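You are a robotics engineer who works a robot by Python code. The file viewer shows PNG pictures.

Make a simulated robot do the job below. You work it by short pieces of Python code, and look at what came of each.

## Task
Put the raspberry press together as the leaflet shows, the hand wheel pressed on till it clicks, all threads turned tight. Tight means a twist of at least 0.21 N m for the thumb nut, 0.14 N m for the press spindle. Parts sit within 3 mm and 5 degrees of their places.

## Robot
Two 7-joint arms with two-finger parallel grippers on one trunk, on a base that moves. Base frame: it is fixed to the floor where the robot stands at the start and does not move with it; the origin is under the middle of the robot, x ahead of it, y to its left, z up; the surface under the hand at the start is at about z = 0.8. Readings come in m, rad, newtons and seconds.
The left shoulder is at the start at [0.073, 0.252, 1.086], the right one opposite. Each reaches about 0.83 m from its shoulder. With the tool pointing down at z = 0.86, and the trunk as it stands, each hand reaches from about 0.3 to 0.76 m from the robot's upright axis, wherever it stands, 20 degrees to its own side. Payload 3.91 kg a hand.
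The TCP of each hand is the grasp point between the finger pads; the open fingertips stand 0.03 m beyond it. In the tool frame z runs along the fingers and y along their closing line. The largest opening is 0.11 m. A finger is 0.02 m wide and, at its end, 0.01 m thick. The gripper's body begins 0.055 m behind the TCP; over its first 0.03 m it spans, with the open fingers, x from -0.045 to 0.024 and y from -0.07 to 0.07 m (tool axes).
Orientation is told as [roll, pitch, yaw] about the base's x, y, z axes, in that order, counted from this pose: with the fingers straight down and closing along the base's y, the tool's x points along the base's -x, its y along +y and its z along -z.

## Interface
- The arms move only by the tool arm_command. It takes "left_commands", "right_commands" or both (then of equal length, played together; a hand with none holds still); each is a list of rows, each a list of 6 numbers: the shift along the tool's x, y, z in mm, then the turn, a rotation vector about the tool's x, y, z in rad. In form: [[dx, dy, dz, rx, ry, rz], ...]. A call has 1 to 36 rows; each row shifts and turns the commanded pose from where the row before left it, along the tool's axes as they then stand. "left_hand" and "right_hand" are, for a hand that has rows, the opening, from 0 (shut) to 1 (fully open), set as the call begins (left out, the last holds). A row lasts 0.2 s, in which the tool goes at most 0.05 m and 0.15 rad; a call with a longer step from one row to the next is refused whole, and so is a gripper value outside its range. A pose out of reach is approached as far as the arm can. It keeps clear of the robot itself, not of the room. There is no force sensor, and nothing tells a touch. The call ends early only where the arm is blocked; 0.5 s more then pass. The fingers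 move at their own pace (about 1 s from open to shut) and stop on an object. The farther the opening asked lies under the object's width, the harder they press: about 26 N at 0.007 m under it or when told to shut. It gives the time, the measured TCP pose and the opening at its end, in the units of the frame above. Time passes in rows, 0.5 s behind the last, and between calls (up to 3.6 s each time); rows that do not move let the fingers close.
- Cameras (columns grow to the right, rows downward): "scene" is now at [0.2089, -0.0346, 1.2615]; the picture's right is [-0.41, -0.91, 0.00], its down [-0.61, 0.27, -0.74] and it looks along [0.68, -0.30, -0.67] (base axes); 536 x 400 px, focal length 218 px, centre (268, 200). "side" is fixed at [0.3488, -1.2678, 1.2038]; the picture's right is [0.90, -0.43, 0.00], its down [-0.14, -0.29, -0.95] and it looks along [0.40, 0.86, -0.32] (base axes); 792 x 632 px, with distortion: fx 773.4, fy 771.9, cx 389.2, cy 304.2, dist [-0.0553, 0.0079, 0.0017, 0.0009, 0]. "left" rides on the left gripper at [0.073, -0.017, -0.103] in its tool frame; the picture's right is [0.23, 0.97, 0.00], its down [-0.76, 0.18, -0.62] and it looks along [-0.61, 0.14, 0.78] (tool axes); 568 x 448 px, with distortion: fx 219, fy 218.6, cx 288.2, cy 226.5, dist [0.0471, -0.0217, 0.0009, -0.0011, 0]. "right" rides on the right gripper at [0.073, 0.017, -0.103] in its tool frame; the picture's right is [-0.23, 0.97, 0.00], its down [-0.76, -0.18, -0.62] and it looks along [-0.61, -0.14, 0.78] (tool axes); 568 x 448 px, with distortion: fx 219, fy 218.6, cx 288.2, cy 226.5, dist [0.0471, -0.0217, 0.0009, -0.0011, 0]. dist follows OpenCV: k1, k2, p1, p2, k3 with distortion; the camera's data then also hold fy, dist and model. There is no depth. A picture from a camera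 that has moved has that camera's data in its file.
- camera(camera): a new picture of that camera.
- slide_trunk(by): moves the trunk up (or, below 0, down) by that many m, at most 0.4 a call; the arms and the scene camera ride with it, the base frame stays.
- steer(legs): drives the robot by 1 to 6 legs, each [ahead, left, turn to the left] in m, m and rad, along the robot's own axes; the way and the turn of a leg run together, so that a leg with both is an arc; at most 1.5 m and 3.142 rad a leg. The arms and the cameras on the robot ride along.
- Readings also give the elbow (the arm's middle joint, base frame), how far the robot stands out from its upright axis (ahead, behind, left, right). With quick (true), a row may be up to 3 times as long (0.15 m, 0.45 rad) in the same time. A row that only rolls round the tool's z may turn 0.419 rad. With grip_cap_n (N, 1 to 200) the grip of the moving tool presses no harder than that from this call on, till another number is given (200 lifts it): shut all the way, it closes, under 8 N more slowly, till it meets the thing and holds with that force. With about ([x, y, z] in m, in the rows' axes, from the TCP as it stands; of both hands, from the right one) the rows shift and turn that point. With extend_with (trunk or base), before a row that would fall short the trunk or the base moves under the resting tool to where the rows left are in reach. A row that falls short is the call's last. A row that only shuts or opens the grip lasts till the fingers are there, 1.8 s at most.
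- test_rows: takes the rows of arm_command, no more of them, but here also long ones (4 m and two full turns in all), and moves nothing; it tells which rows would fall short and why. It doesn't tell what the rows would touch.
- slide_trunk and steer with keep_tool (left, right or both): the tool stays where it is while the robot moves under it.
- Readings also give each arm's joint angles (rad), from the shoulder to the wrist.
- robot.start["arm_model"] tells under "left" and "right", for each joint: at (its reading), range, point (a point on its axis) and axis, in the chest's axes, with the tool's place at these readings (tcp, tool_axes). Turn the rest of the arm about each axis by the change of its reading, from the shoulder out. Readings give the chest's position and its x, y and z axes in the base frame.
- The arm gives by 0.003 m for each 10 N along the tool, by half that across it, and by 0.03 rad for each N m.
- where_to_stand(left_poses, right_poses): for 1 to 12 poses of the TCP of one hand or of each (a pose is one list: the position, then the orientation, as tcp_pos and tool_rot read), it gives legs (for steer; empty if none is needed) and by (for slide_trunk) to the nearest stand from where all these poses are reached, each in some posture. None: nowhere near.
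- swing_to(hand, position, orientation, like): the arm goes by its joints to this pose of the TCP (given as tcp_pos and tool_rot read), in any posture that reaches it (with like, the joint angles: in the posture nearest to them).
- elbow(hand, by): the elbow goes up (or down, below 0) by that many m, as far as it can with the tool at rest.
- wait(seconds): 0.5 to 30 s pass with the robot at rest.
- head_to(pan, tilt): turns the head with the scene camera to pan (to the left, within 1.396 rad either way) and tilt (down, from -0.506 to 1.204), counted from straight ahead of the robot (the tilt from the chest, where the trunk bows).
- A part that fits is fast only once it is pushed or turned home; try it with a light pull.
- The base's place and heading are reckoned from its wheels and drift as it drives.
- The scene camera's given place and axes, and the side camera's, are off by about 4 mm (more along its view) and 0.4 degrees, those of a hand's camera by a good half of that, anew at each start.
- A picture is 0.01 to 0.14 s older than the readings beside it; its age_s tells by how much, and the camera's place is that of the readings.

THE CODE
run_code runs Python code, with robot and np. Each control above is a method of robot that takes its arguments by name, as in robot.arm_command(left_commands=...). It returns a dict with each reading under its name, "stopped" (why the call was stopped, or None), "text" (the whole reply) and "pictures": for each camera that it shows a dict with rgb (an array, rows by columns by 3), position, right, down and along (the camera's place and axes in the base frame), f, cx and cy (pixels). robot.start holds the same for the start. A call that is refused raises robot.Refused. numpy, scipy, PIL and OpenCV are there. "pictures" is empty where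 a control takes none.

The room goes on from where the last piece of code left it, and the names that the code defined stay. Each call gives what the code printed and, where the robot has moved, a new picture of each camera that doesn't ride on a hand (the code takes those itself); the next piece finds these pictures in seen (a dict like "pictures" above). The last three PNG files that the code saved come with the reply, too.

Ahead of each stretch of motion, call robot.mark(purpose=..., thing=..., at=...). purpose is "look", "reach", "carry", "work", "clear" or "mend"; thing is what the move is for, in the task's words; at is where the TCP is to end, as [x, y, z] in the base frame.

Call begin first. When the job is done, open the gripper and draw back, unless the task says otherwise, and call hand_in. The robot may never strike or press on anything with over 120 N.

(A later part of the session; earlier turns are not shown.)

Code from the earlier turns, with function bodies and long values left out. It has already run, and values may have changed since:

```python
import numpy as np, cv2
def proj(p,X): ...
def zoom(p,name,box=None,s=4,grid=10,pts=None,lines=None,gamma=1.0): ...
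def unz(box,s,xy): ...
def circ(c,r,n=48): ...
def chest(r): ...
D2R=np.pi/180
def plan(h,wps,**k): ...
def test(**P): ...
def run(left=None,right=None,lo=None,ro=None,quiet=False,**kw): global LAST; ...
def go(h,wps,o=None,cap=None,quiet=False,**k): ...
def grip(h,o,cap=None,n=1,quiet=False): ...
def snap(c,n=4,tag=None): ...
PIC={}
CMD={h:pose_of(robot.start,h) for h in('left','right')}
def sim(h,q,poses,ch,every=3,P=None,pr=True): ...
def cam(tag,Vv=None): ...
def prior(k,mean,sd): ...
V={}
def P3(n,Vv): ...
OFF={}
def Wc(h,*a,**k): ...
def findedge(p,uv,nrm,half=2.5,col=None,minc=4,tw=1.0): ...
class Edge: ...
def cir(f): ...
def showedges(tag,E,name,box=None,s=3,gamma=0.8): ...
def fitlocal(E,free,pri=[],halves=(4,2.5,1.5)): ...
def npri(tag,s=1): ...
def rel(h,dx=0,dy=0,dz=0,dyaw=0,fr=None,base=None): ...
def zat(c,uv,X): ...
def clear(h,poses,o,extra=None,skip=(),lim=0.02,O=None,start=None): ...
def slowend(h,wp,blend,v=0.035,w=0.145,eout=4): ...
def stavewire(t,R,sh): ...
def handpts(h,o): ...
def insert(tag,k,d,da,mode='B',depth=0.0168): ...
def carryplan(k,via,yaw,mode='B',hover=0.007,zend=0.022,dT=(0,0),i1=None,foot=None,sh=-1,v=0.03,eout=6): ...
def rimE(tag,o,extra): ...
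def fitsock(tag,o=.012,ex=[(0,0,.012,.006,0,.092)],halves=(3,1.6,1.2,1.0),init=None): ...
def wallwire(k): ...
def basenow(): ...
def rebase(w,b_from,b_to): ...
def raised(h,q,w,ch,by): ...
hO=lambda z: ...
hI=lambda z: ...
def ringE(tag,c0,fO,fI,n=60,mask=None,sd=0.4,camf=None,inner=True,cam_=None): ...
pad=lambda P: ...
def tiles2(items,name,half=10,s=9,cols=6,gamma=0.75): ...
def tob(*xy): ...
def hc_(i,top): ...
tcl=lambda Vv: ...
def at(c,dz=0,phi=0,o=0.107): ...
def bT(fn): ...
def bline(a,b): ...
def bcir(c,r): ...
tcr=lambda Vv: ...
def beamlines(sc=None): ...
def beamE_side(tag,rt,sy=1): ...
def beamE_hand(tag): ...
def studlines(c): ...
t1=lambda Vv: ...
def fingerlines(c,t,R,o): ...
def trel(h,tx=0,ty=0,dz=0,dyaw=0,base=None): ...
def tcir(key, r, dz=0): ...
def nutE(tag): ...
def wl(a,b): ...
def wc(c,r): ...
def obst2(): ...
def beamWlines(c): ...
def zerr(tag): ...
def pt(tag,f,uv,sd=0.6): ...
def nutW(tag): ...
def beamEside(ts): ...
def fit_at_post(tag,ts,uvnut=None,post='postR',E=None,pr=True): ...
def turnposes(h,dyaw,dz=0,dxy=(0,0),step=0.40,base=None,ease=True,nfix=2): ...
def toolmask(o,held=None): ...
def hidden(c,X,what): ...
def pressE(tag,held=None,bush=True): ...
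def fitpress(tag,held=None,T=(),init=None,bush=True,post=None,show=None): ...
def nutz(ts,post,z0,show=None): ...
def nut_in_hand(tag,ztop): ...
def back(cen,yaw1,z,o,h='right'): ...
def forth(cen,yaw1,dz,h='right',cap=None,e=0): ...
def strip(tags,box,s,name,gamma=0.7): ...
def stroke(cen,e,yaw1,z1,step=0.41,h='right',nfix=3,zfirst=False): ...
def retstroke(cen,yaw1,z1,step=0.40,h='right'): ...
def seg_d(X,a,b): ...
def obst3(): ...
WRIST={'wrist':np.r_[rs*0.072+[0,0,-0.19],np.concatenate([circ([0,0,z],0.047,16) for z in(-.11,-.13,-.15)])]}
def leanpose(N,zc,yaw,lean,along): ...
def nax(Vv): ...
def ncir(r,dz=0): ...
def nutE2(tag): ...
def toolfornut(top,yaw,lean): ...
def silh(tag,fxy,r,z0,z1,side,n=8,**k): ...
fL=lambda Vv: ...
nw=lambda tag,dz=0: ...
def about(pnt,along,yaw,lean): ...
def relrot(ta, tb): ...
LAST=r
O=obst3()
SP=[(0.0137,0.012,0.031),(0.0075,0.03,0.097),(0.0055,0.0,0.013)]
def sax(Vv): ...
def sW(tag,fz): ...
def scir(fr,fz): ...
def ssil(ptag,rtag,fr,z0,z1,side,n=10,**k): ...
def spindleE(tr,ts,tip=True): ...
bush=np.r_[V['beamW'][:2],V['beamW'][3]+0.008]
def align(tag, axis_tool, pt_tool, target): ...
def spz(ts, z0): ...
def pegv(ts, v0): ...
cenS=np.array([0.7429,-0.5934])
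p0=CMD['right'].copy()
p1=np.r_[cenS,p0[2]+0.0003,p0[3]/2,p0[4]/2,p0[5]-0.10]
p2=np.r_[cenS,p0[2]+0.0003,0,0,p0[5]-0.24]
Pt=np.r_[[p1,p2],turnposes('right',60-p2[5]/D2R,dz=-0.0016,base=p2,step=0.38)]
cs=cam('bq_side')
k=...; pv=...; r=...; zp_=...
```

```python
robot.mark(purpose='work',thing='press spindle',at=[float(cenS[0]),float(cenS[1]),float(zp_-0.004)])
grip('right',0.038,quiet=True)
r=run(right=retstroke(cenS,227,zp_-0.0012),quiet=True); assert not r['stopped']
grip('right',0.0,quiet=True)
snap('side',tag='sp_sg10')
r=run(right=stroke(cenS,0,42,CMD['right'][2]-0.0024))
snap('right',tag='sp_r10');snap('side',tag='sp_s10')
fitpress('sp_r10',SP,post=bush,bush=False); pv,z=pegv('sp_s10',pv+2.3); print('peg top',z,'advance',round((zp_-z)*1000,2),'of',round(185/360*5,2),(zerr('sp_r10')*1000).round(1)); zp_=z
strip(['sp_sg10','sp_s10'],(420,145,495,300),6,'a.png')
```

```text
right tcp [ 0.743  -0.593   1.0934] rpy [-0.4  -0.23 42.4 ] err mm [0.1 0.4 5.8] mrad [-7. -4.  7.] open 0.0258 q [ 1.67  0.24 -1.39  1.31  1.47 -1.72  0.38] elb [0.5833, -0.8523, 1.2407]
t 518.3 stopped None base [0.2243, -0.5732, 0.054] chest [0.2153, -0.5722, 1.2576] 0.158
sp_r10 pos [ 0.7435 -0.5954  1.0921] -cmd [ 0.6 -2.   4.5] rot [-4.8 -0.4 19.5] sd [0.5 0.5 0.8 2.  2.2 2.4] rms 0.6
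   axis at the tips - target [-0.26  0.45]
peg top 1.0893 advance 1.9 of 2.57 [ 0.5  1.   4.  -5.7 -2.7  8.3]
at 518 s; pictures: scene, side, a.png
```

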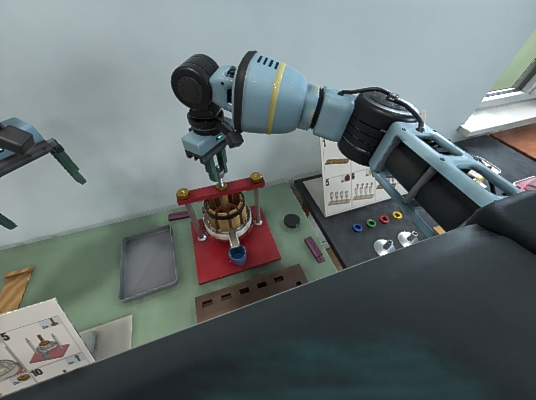

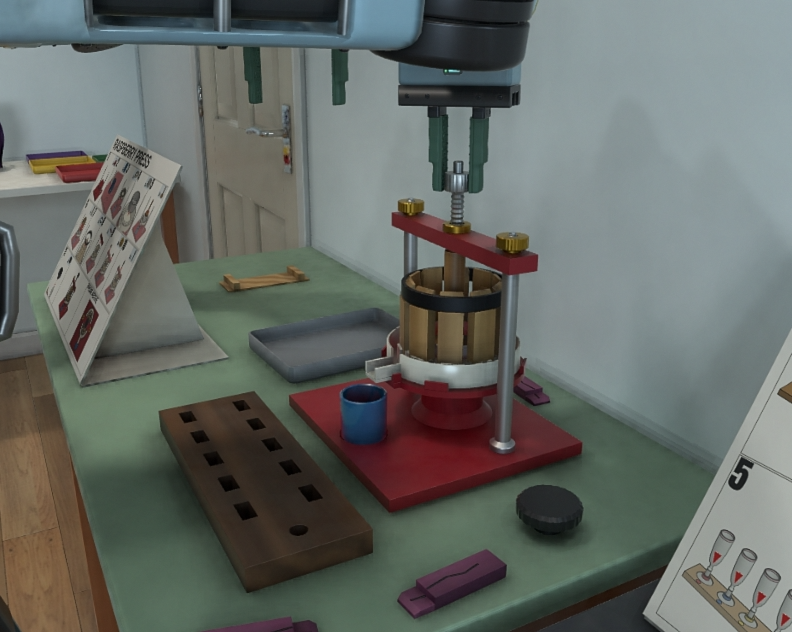

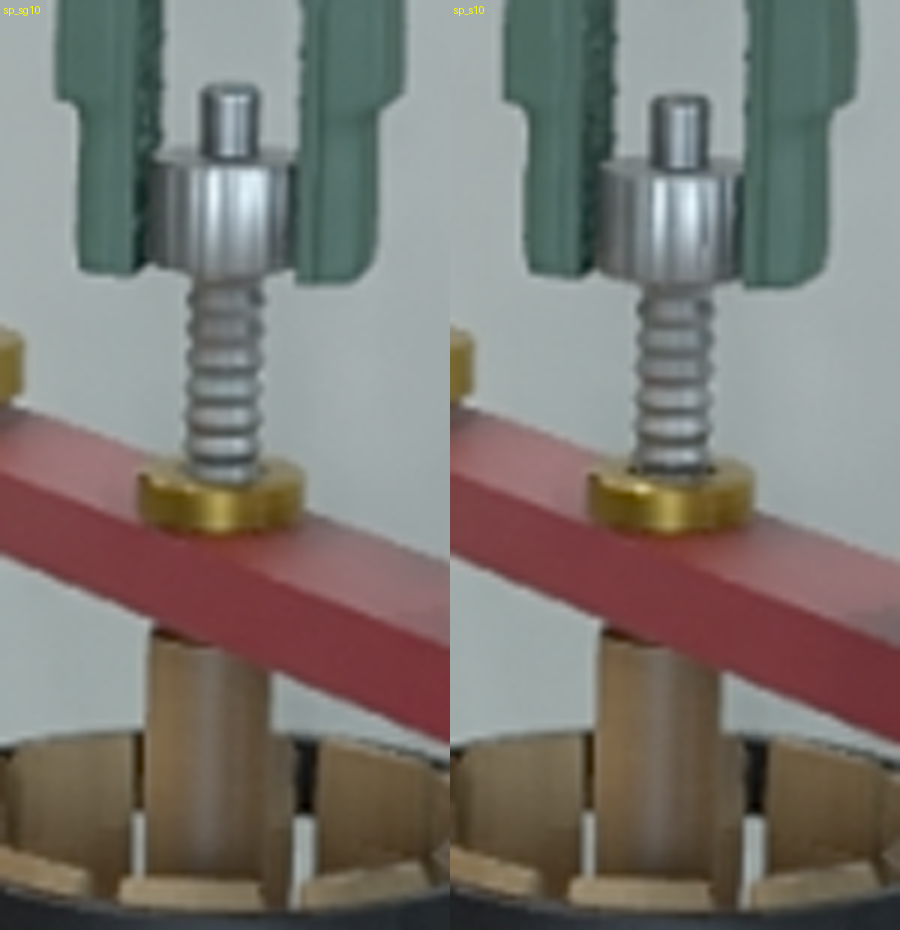

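```python
robot.mark(purpose='clear',thing='press spindle',at=[float(x) for x in rel('right',0,0,0.045)[:3]])
grip('right',0.05,quiet=True)
snap('right',tag='sp_r11');snap('side',n=8,tag='sp_s11'); print((zerr('sp_r11')*1000).round(1)); fitpress('sp_r11',SP,post=bush,bush=False); relrot('sp_r10','sp_r11'); print(pegv('sp_s11',pv))
cs=cam('sp_s11'); wh=P3('wheel',V); print(wh)
L=[proj(cs,circ(np.r_[wh[:2],z],r_)) for z,r_ in((0.8239,0.027),(0.8215,0.030),(0.812,0.030),(0.7987,0.016))]
zoom(PIC['sp_s11'],'a.png',(508,475,592,545),14,10,gamma=0.5,lines=L); zoom(PIC['sp_s11'],'b.png',(508,475,592,545),14,10,gamma=0.5)
```

```text
[ 1.   1.   2.1 -6.3 -1.1  0.9]
sp_r11 pos [ 0.7434 -0.5957  1.0903] -cmd [ 0.5 -2.3  2.7] rot [-4.6 -0.9  7.1] sd [0.4 0.5 0.7 2.  2.1 2. ] rms 0.28
   axis at the tips - target [-0.29  0.17]
shift mm, turn mrad [ -0.4   0.3  -0.9   0.8 -21.2] 77
(np.float64(160.38167547230327), 1.0892)
[ 0.722  -0.8035  0.8239]
at 519 s; pictures: scene, side, a.png, b.png
```

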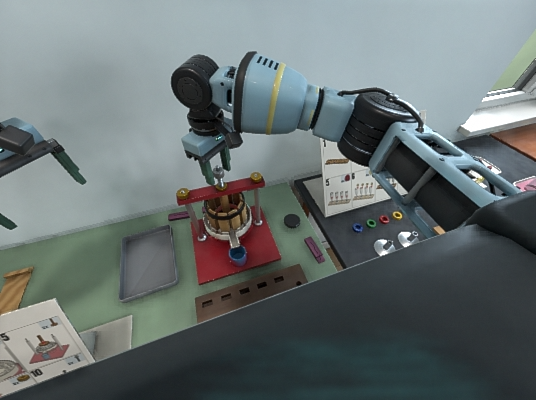

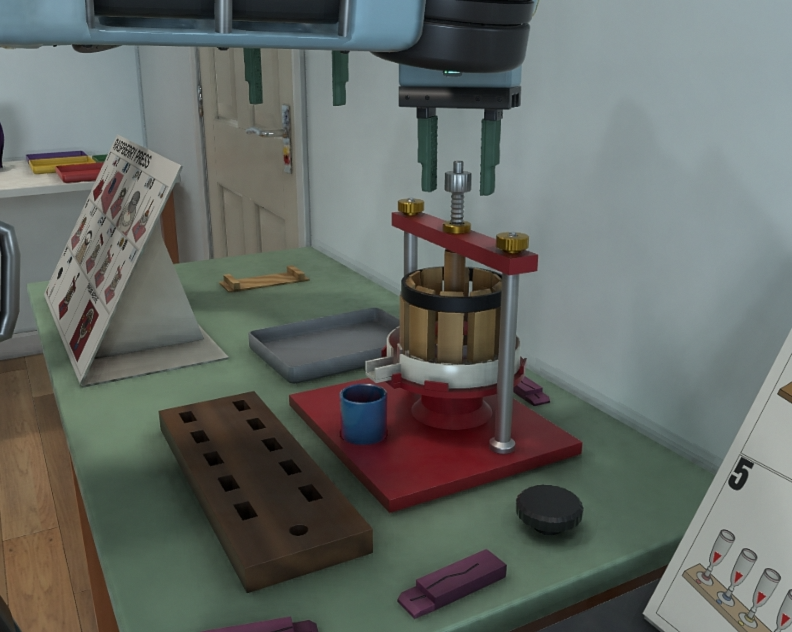

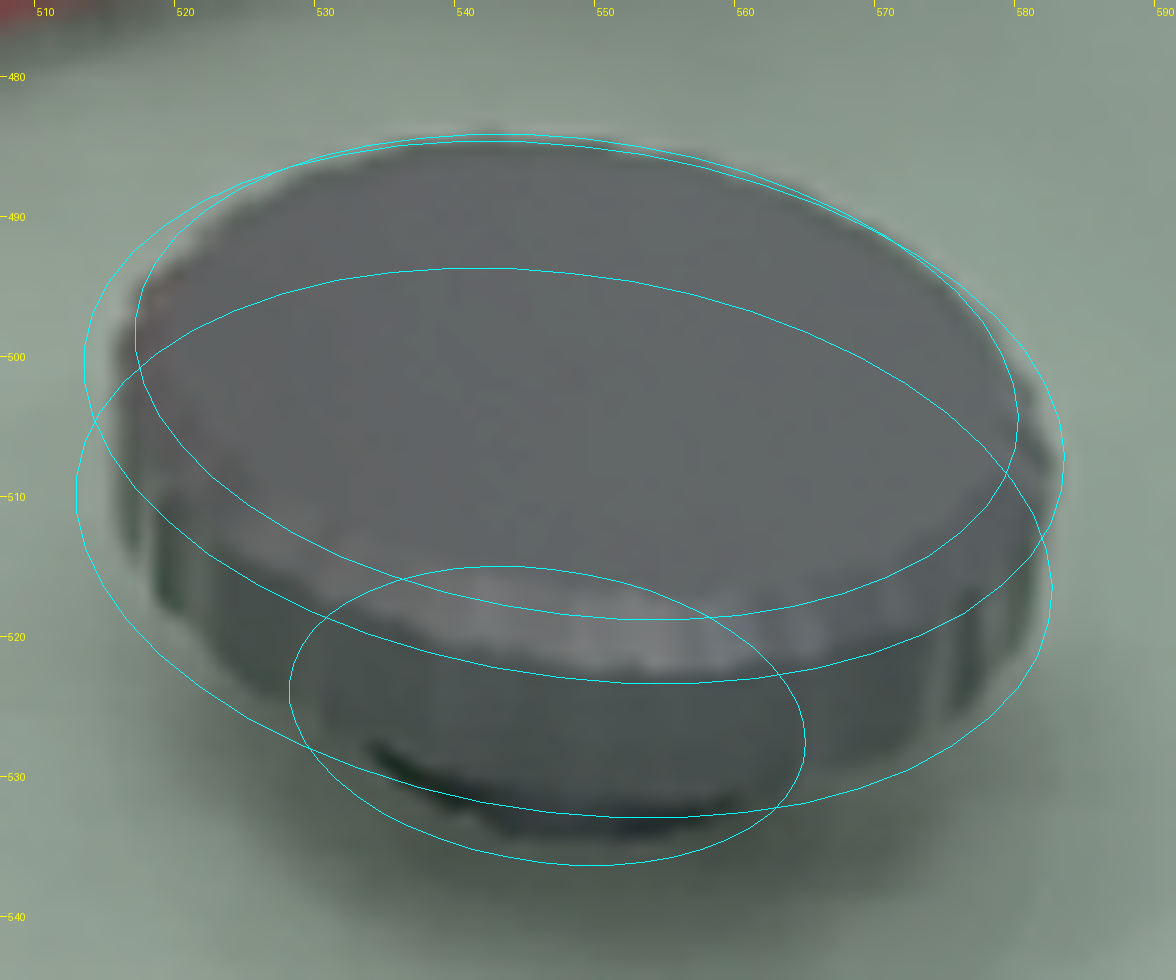

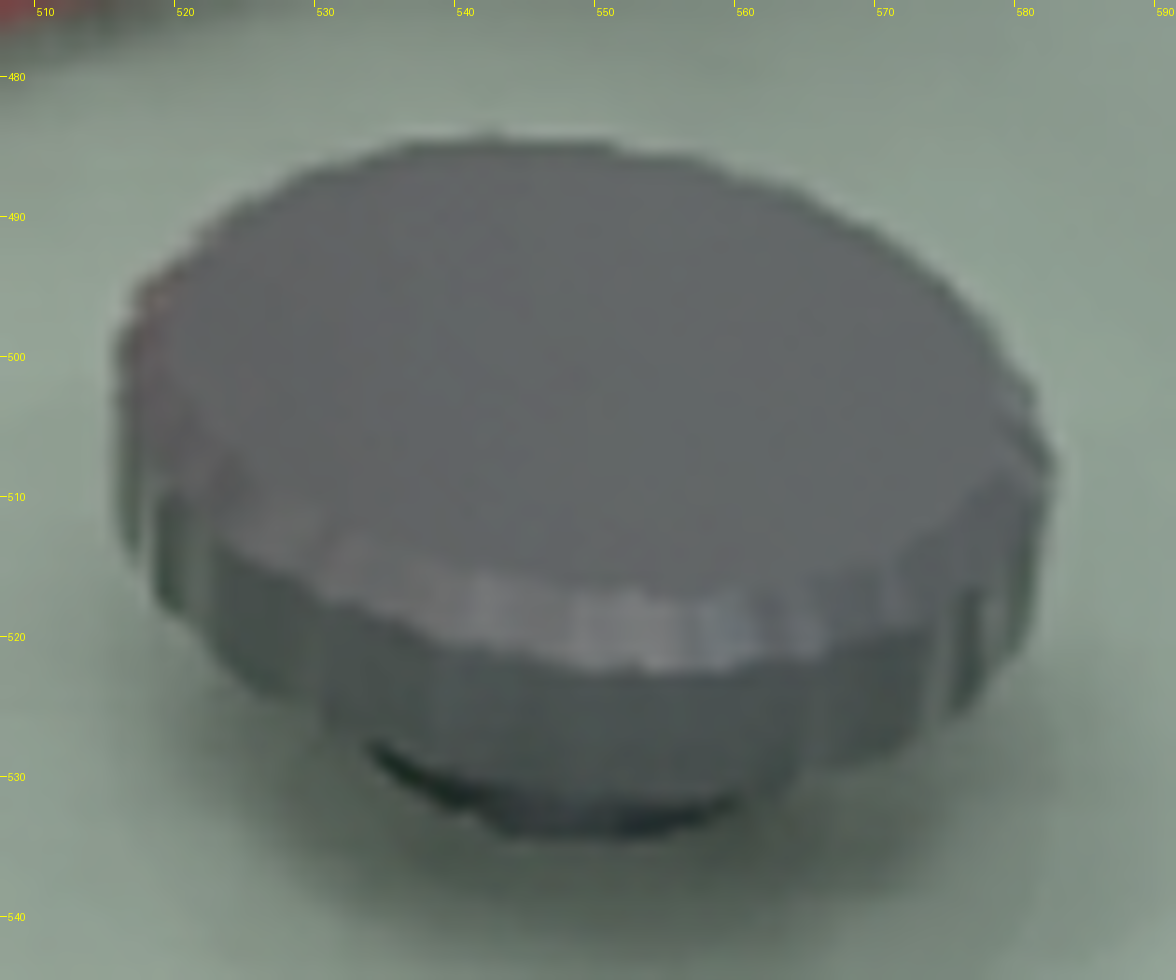

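```python
wh=np.array([0.7224,-0.8037,0.8239])
OFF['right']=np.array([0.0012,-0.0035,0.0015,0,0,0.0056])
hw=Wc('right',wh[0],wh[1],0.872,48)
w1=trel('right',0.018,0,0.035); w2=Wc('right',0.712,-0.79,1.11,48); w3=hw.copy(); w3[2]+=0.1
P=plan('right',[w1,w2,w3,hw],v=0.042,blend=[0.025,0.06,0.03]); print(len(P))
O['spin2']=lambda X:np.minimum(np.hypot(np.maximum(0,np.linalg.norm(X[:,:2]-bush[:2],axis=1)-0.0135),np.maximum(0,X[:,2]-1.0775)),np.hypot(np.maximum(0,np.linalg.norm(X[:,:2]-bush[:2],axis=1)-0.005),np.maximum(0,X[:,2]-1.0895)))
gw=hw.copy(); gw[2]-=0.034
q=sim('right',LAST['right_joint angles'],np.r_[P,[gw]],chest(LAST),every=3)
for o in(0.05,0.075): clear('right',np.r_[P,[gw]],o,extra=WRIST,O=O,lim=0.035)
test(right=np.r_[P,[gw]])
```

```text
13
  2 [ 0.724 -0.659  1.118] 44 q [ 1.71  0.44 -1.38  1.52  1.55 -1.75  0.37] elb [ 0.569 -0.921  1.254] err 0.0 clear 0.474
  5 [ 0.714 -0.771  1.097] 47 q [ 1.67  0.75 -1.4   1.7   1.55 -1.71  0.18] elb [ 0.525 -1.012  1.245] err 0.0 clear 0.549
  8 [ 0.72  -0.798  0.987] 48 q [ 1.5   0.79 -1.48  1.66  1.41 -1.51  0.09] elb [ 0.51  -1.024  1.199] err 0.0 clear 0.542
  11 [ 0.721 -0.8    0.88 ] 48 q [ 1.34  0.73 -1.55  1.51  1.29 -1.32  0.04] elb [ 0.509 -1.008  1.154] err 0.0 clear 0.532
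  13 [ 0.721 -0.8    0.836] 48 q [ 1.28  0.69 -1.57  1.42  1.26 -1.24  0.01] elb [ 0.509 -0.996  1.134] err 0.0 clear 0.533
  min clear 0.427 max err 0.0
  clearances mm(row): tips-wheel 0(13), tips-spin2 8(1), tips-table 9(13), fing-wheel 10(13), fing-spin2 16(0), wrist-beam 23(13), wrist-nutR 32(13), body-beam 33(9)
  clearances mm(row): tips-wheel 6(13), tips-table 9(13), fing-wheel 12(13), tips-spin2 20(1), wrist-beam 23(13), fing-spin2 26(0), wrist-nutR 32(13), body-beam 33(9)
right 14 every row is in reach
at 519 s; pictures: scene, side
```

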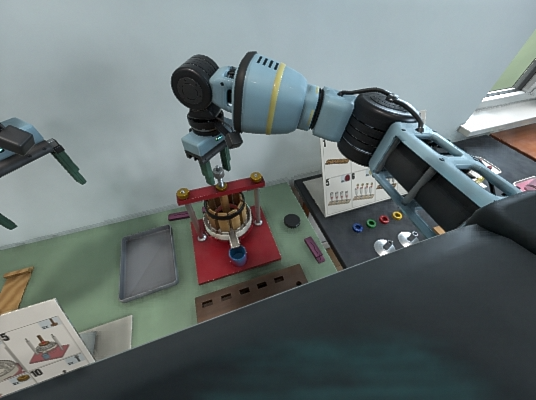

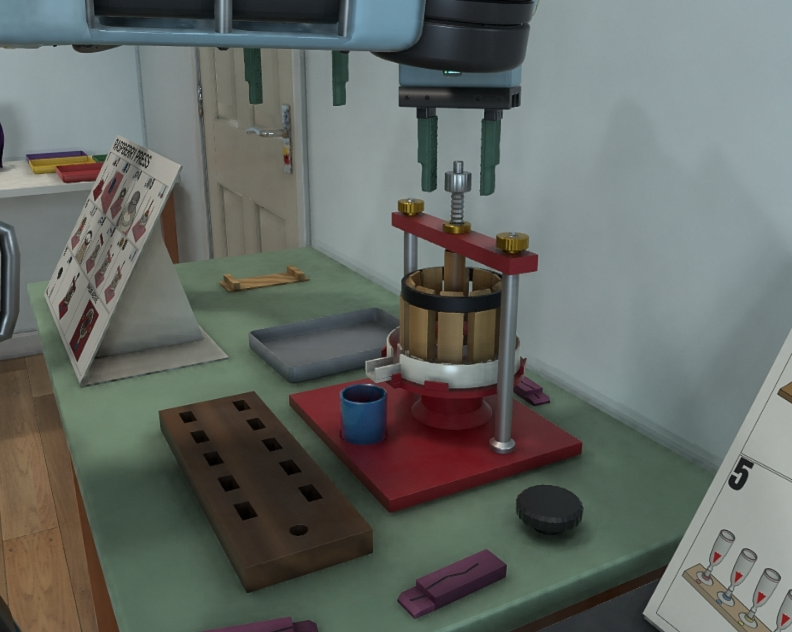

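```python
w1=trel('right',0.012,0,0.052); w2[2]=1.115
P=plan('right',[w1,w2,w3,hw],v=0.042,blend=[0.028,0.06,0.03]); clear('right',P[:5],0.05,O=O,lim=0.03)
robot.mark(purpose='reach',thing='hand wheel',at=[float(x) for x in hw[:3]])
r=run(right=P,ro=0.076); assert not r['stopped']
snap('right',tag='w_r0');snap('side',tag='w_s0'); V['n_w_r0']=np.zeros(6); print((zerr('w_r0')*1000).round(1))
c=cam('w_r0')
L=[proj(c,circ(np.r_[wh[:2],z],r_)) for z,r_ in((0.8239,0.0255),(0.8212,0.0285),(0.812,0.0285),(0.7987,0.0135))]
zoom(PIC['w_r0'],'a.png',(205,110,375,260),6,10,gamma=0.6,lines=L)
zoom(PIC['w_s0'],'b.png',(470,410,630,550),6,10,gamma=0.7,lines=fingerlines(cam('w_s0'),*c['tool'],0.076))
```

```text
clearances mm(row): tips-spin2 11(1), fing-spin2 16(0)
right tcp [ 0.7203 -0.7993  0.8718] rpy [-0.29 -0.06 47.38] err mm [-0.9  0.9  1.3] mrad [-5. -1. -5.] open 0.0761 q [ 1.29  0.72 -1.5   1.51  1.25 -1.34  0.04] elb [0.5073, -1.0068, 1.1401]
t 521.8 stopped None base [0.2243, -0.5732, 0.054] chest [0.2156, -0.5722, 1.2574] 0.159
[-1.6  1.5 -0.1 -4.4 -0.9 -5.1]
at 522 s; pictures: scene, side, a.png, b.png
```

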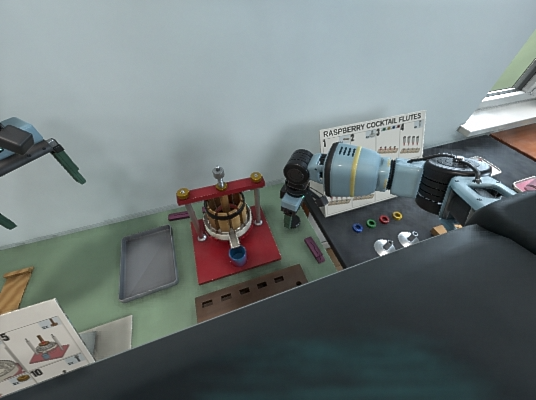

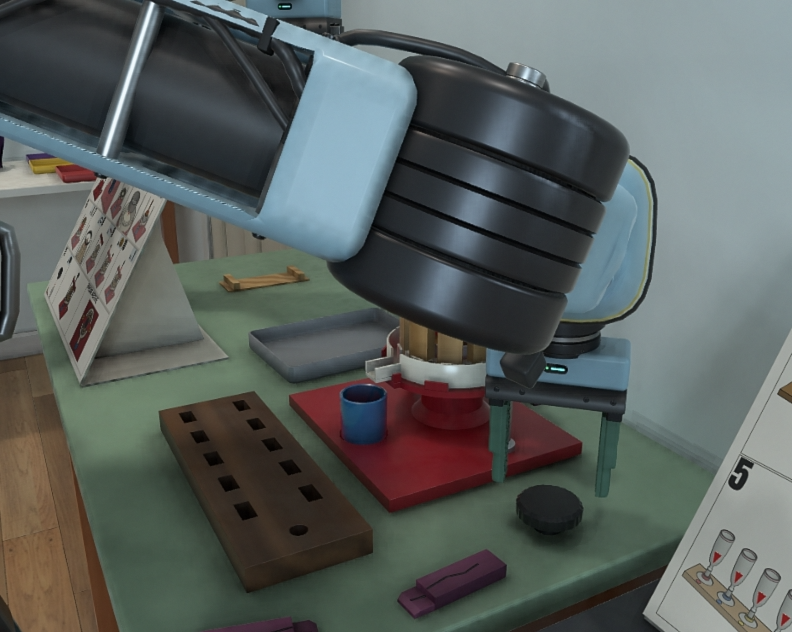

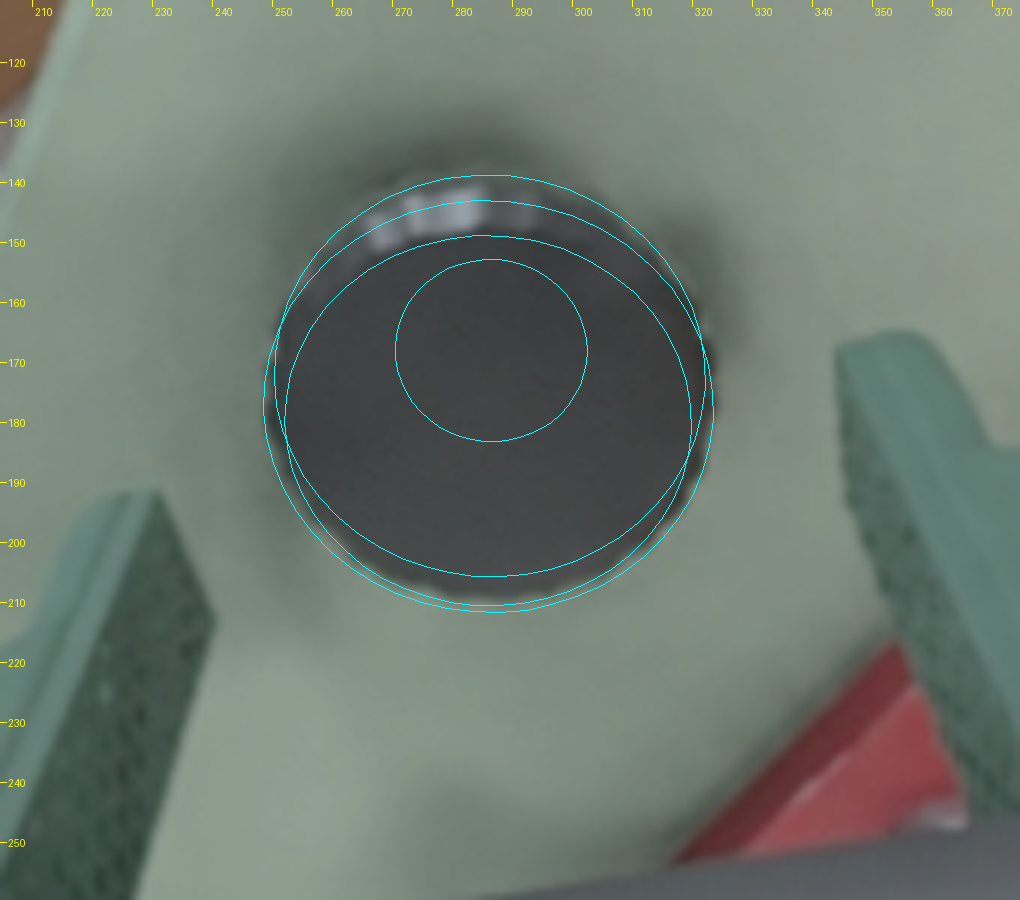

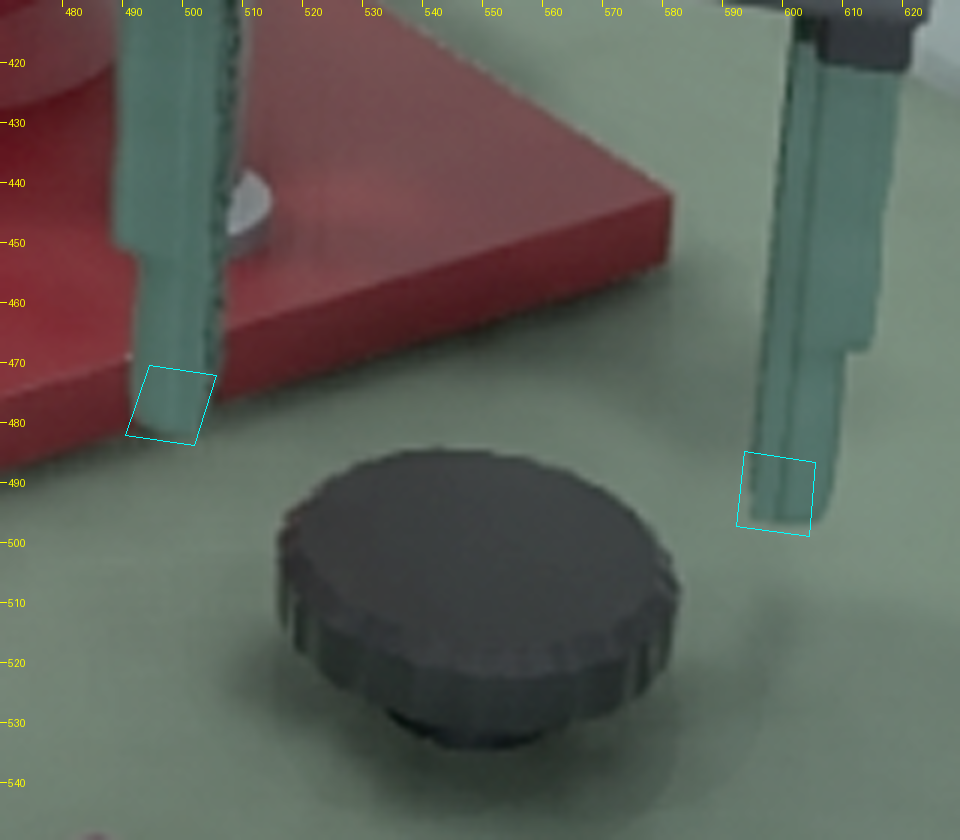

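```python
tag='w_r0'; V['wh']=np.array([0.7224,-0.8037,0.8212,0.0283])
wcir=lambda dz,dr=0:cir(lambda Vv:(Vv['wh'][:3]+[0,0,dz],Vv['wh'][3]+dr))
yw=48*D2R; azs=np.arctan2(0.464,0.3736)
Ew_=[Edge(tag,wcir(0),yw+np.linspace(-1.5,1.5,24)),Edge(tag,wcir(-0.009),yw+np.pi+np.linspace(-1.2,1.2,16),minc=2),
     Edge('w_s0',wcir(0),azs+np.linspace(-1.5,1.5,24)),Edge('w_s0',wcir(0),azs+np.pi+np.linspace(-.6,.6,10),minc=2)]+[silh('w_s0',lambda Vv:Vv['wh'],0.0283,0.814,0.819,s,4) for s in(-1,1)]
tp=lambda x:(lambda Vv:(lambda t,R:t+R@np.array(x))(*cam(tag,Vv)['tool']))
T=[pt('w_s0',tp([0.01,-0.038-0.005,0.03]),unz((470,410),6,(787,524)),0.8),pt('w_s0',tp([0.01,0.038+0.005,0.03]),unz((470,410),6,(168,432)),0.8)]
fitlocal(Ew_,['wh','n_'+tag],T+[npri(tag,2),prior('wh',V['wh'].copy(),[.002,.002,.0007,.001])],halves=(3,2,1.5))
print(V['wh'],(V['n_'+tag]*1000).round(1),[t(V).round(1) for t in T]); t,R=cam(tag)['tool']; e=R.T@(V['wh'][:3]-t); print('wheel in tool',(e*1000).round(1),t)
showedges(tag,Ew_,'a.png',(235,125,340,225),8,gamma=0.6)
d=V['wh'][:3]-t; g=rel('right',d[0],d[1],0.8375-t[2]); g[3]+=0.003
robot.mark(purpose='reach',thing='hand wheel',at=[float(x) for x in g[:3]])
r=go('right',[g],o=0.07,v=0.016); assert not r['stopped']
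grip('right',0.0)
snap('right',tag='w_r1');snap('side',tag='w_s1'); V['n_w_r1']=np.zeros(6); print((zerr('w_r1')*1000).round(1))
zoom(PIC['w_r1'],'b.png',(205,130,375,270),6,10,gamma=0.6)
zoom(PIC['w_s1'],'c.png',(480,440,620,560),7,10,gamma=0.6,lines=fingerlines(cam('w_s1'),*cam('w_r1')['tool'],LAST['right_opening']))
```

```text
n [24, 11, 24, 10, 4, 4] rms [0.38, 1.35, 0.86, 0.22, 0.26, 0.26]
[ 0.7225 -0.8039  0.8216  0.0282] [ 1.2 -0.   1.   0.2  0.   0. ] [array([-1.3, -0.2]), array([-0.1,  0.1])]
wheel in tool [ 0.2 -1.3 49.8] [ 0.7215 -0.8027  0.8714]
right tcp [ 0.7218 -0.8     0.8389] rpy [-0.29 -0.06 47.38] err mm [-0.4  1.4  2.3] mrad [-8. -1. -5.] open 0.0699 q [ 1.24  0.69 -1.5   1.44  1.22 -1.28  0.01] elb [0.5051, -1.001, 1.1265]
t 523.0 stopped None base [0.2243, -0.5732, 0.054] chest [0.2156, -0.5722, 1.2574] 0.159
right tcp [ 0.7219 -0.8005  0.839 ] rpy [ 0.    0.   47.38] err mm [-0.3  0.9  2.4] mrad [-3.  0. -5.] open 0.0562 q [ 1.24  0.69 -1.5   1.43  1.23 -1.28  0.  ] elb [0.5045, -0.9961, 1.1264]
t 524.0 stopped None base [0.2243, -0.5732, 0.054] chest [0.2156, -0.5723, 1.2574] 0.159
[ 0.   1.3  1.6 -2.7  0.1 -4.8]
at 524 s; pictures: scene, side, a.png, b.png, c.png
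```

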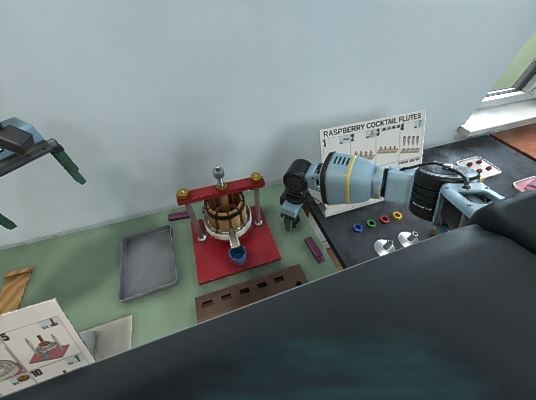

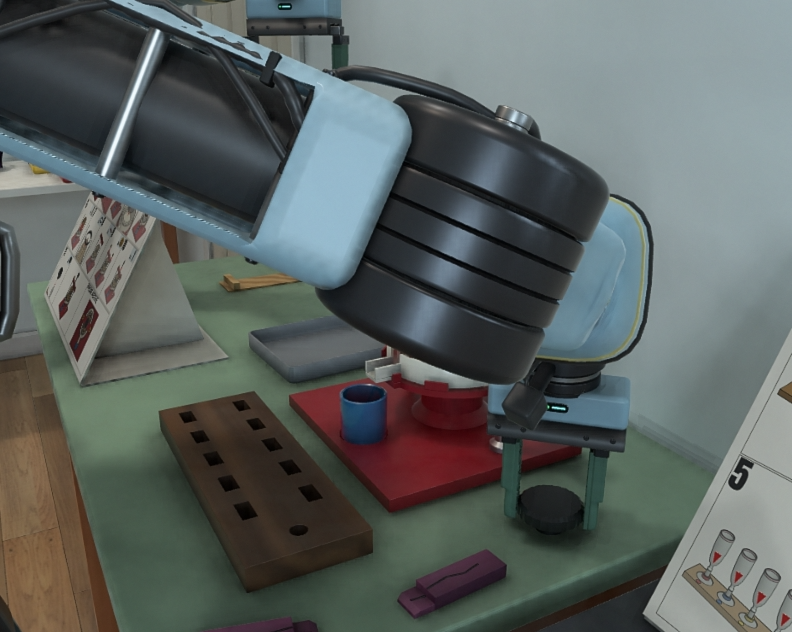

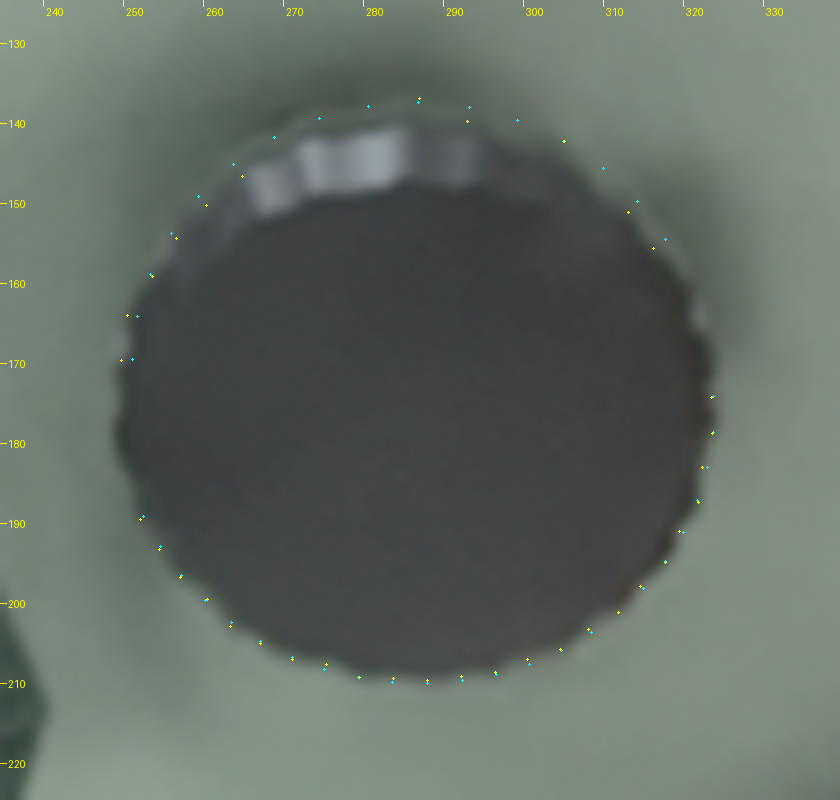

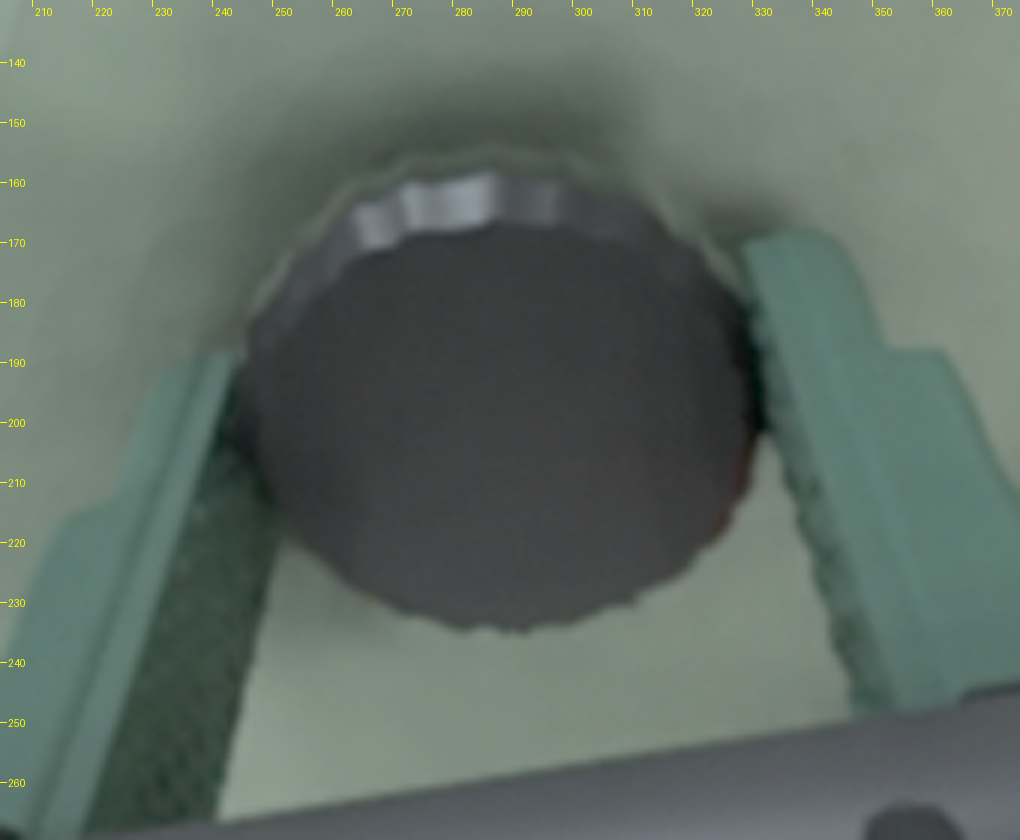

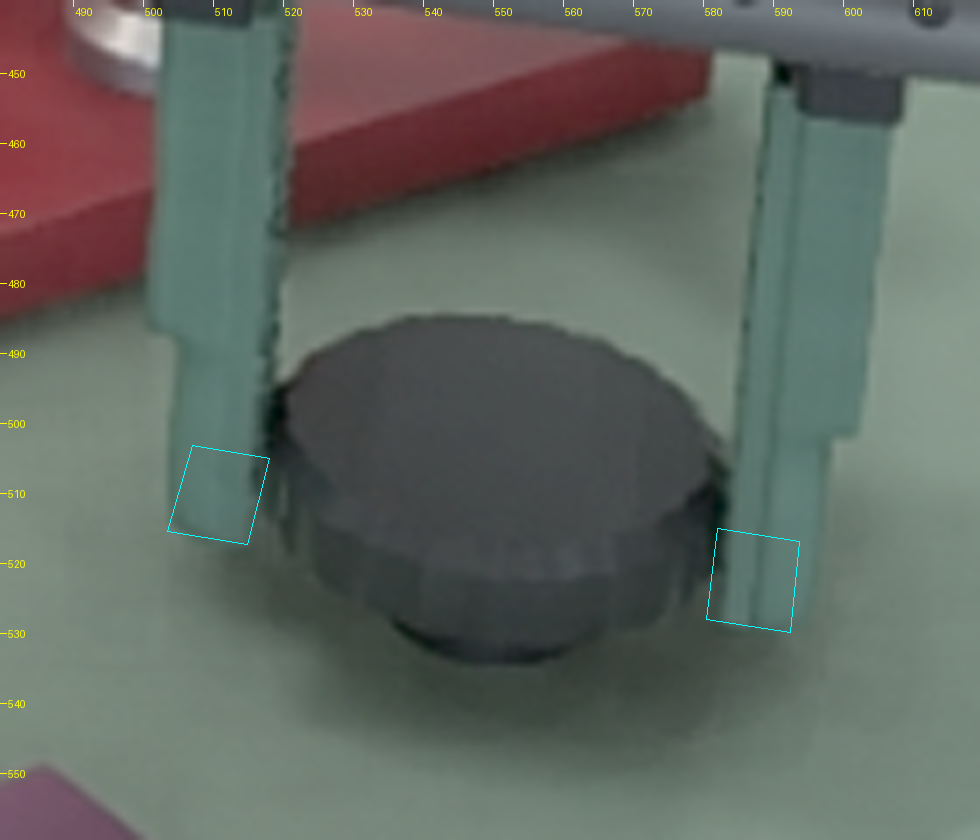

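```python
OFF['right']=np.array([0.0008,-0.0025,0.0023,0,0,0.0056])
hp=Wc('right',bush[0],bush[1],1.0892+0.006+0.0403,56)
w1=rel('right',-0.003,0,0.30,3); w1[3]=0; w2=hp.copy(); w2[2]+=0.035
P=plan('right',[w1,w2,hp],v=0.042,blend=[0.08,0.028]); print(len(P))
ex=dict(WRIST); ex['whl']=np.concatenate([circ([0,0,z],r_,24) for z,r_ in((0.017,.0285),(0.027,.0285),(0.0403,.0135),(0.0403,0.001))])
O.pop('wheel',None); clear('right',P,0.056,extra=ex,O=O,lim=0.035); q=sim('right',LAST['right_joint angles'],P,chest(LAST),every=4)
robot.mark(purpose='carry',thing='hand wheel',at=[float(x) for x in hp[:3]])
r=run(right=P); assert not r['stopped']
snap('right',tag='w_r2');snap('side',n=8,tag='w_s2');snap('scene',tag='w_c2'); print((zerr('w_r2')*1000).round(1))
WH=[(0.029,0.014,0.028),(0.014,0.028,0.041)]; EXTRA=[(P3(n,V)[:2],0.017,1.0,1.037) for n in('postL','postR')]+[(bush[:2],0.016,1.02,1.09)]
fitpress('w_r2',WH,post=bush,bush=False,show='c.png')
zoom(PIC['w_r2'],'a.png',(205,110,375,260),6,10,gamma=0.6)
zoom(PIC['w_s2'],'b.png',(405,105,515,215),9,10,gamma=0.6)
```

```text
14
  clearances mm(row): whl-table 5(0), whl-spin2 6(13), tips-table 15(0), wrist-beam 26(0), tips-spin2 28(13), wrist-nutR 32(0), body-beam 34(1)
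  3 [ 0.721 -0.801  0.972] 49 q [ 1.43  0.79 -1.42  1.64  1.36 -1.52  0.04] elb [ 0.507 -1.023  1.183] err 0.0 clear 0.542
  7 [ 0.723 -0.772  1.129] 51 q [ 1.7   0.72 -1.34  1.64  1.57 -1.79  0.08] elb [ 0.53  -1.004  1.254] err 0.0 clear 0.567
  11 [ 0.741 -0.612  1.164] 55 q [ 1.84  0.28 -1.43  1.31  1.63 -1.76  0.14] elb [ 0.578 -0.867  1.295] err 0.0 clear 0.475
  13 [ 0.743 -0.593  1.133] 56 q [ 1.8   0.24 -1.47  1.29  1.6  -1.71  0.14] elb [ 0.581 -0.853  1.281] err 0.0 clear 0.445
  min clear 0.445 max err 0.0
right tcp [ 0.7425 -0.5919  1.1388] rpy [-0.23  0.   55.29] err mm [-0.5  1.5  5.6] mrad [-4.  0. -7.] open 0.0562 q [ 1.78  0.23 -1.42  1.29  1.57 -1.74  0.15] elb [0.5825, -0.8541, 1.2762]
t 527.3 stopped None base [0.2243, -0.5732, 0.054] chest [0.2154, -0.5723, 1.2574] 0.158
[-0.7  1.7  5.1 -3.4  0.7 -6.9]
w_r2 pos [ 0.7423 -0.5959  1.1376] -cmd [-0.7 -2.5  4.4] rot [-2.4  0.4 -1. ] sd [0.5 0.5 0.9 1.9 2.3 2.3] rms 0.4
   axis at the tips - target [-1.47 -0.07]
at 527 s; pictures: scene, side, c.png, a.png, b.png
```

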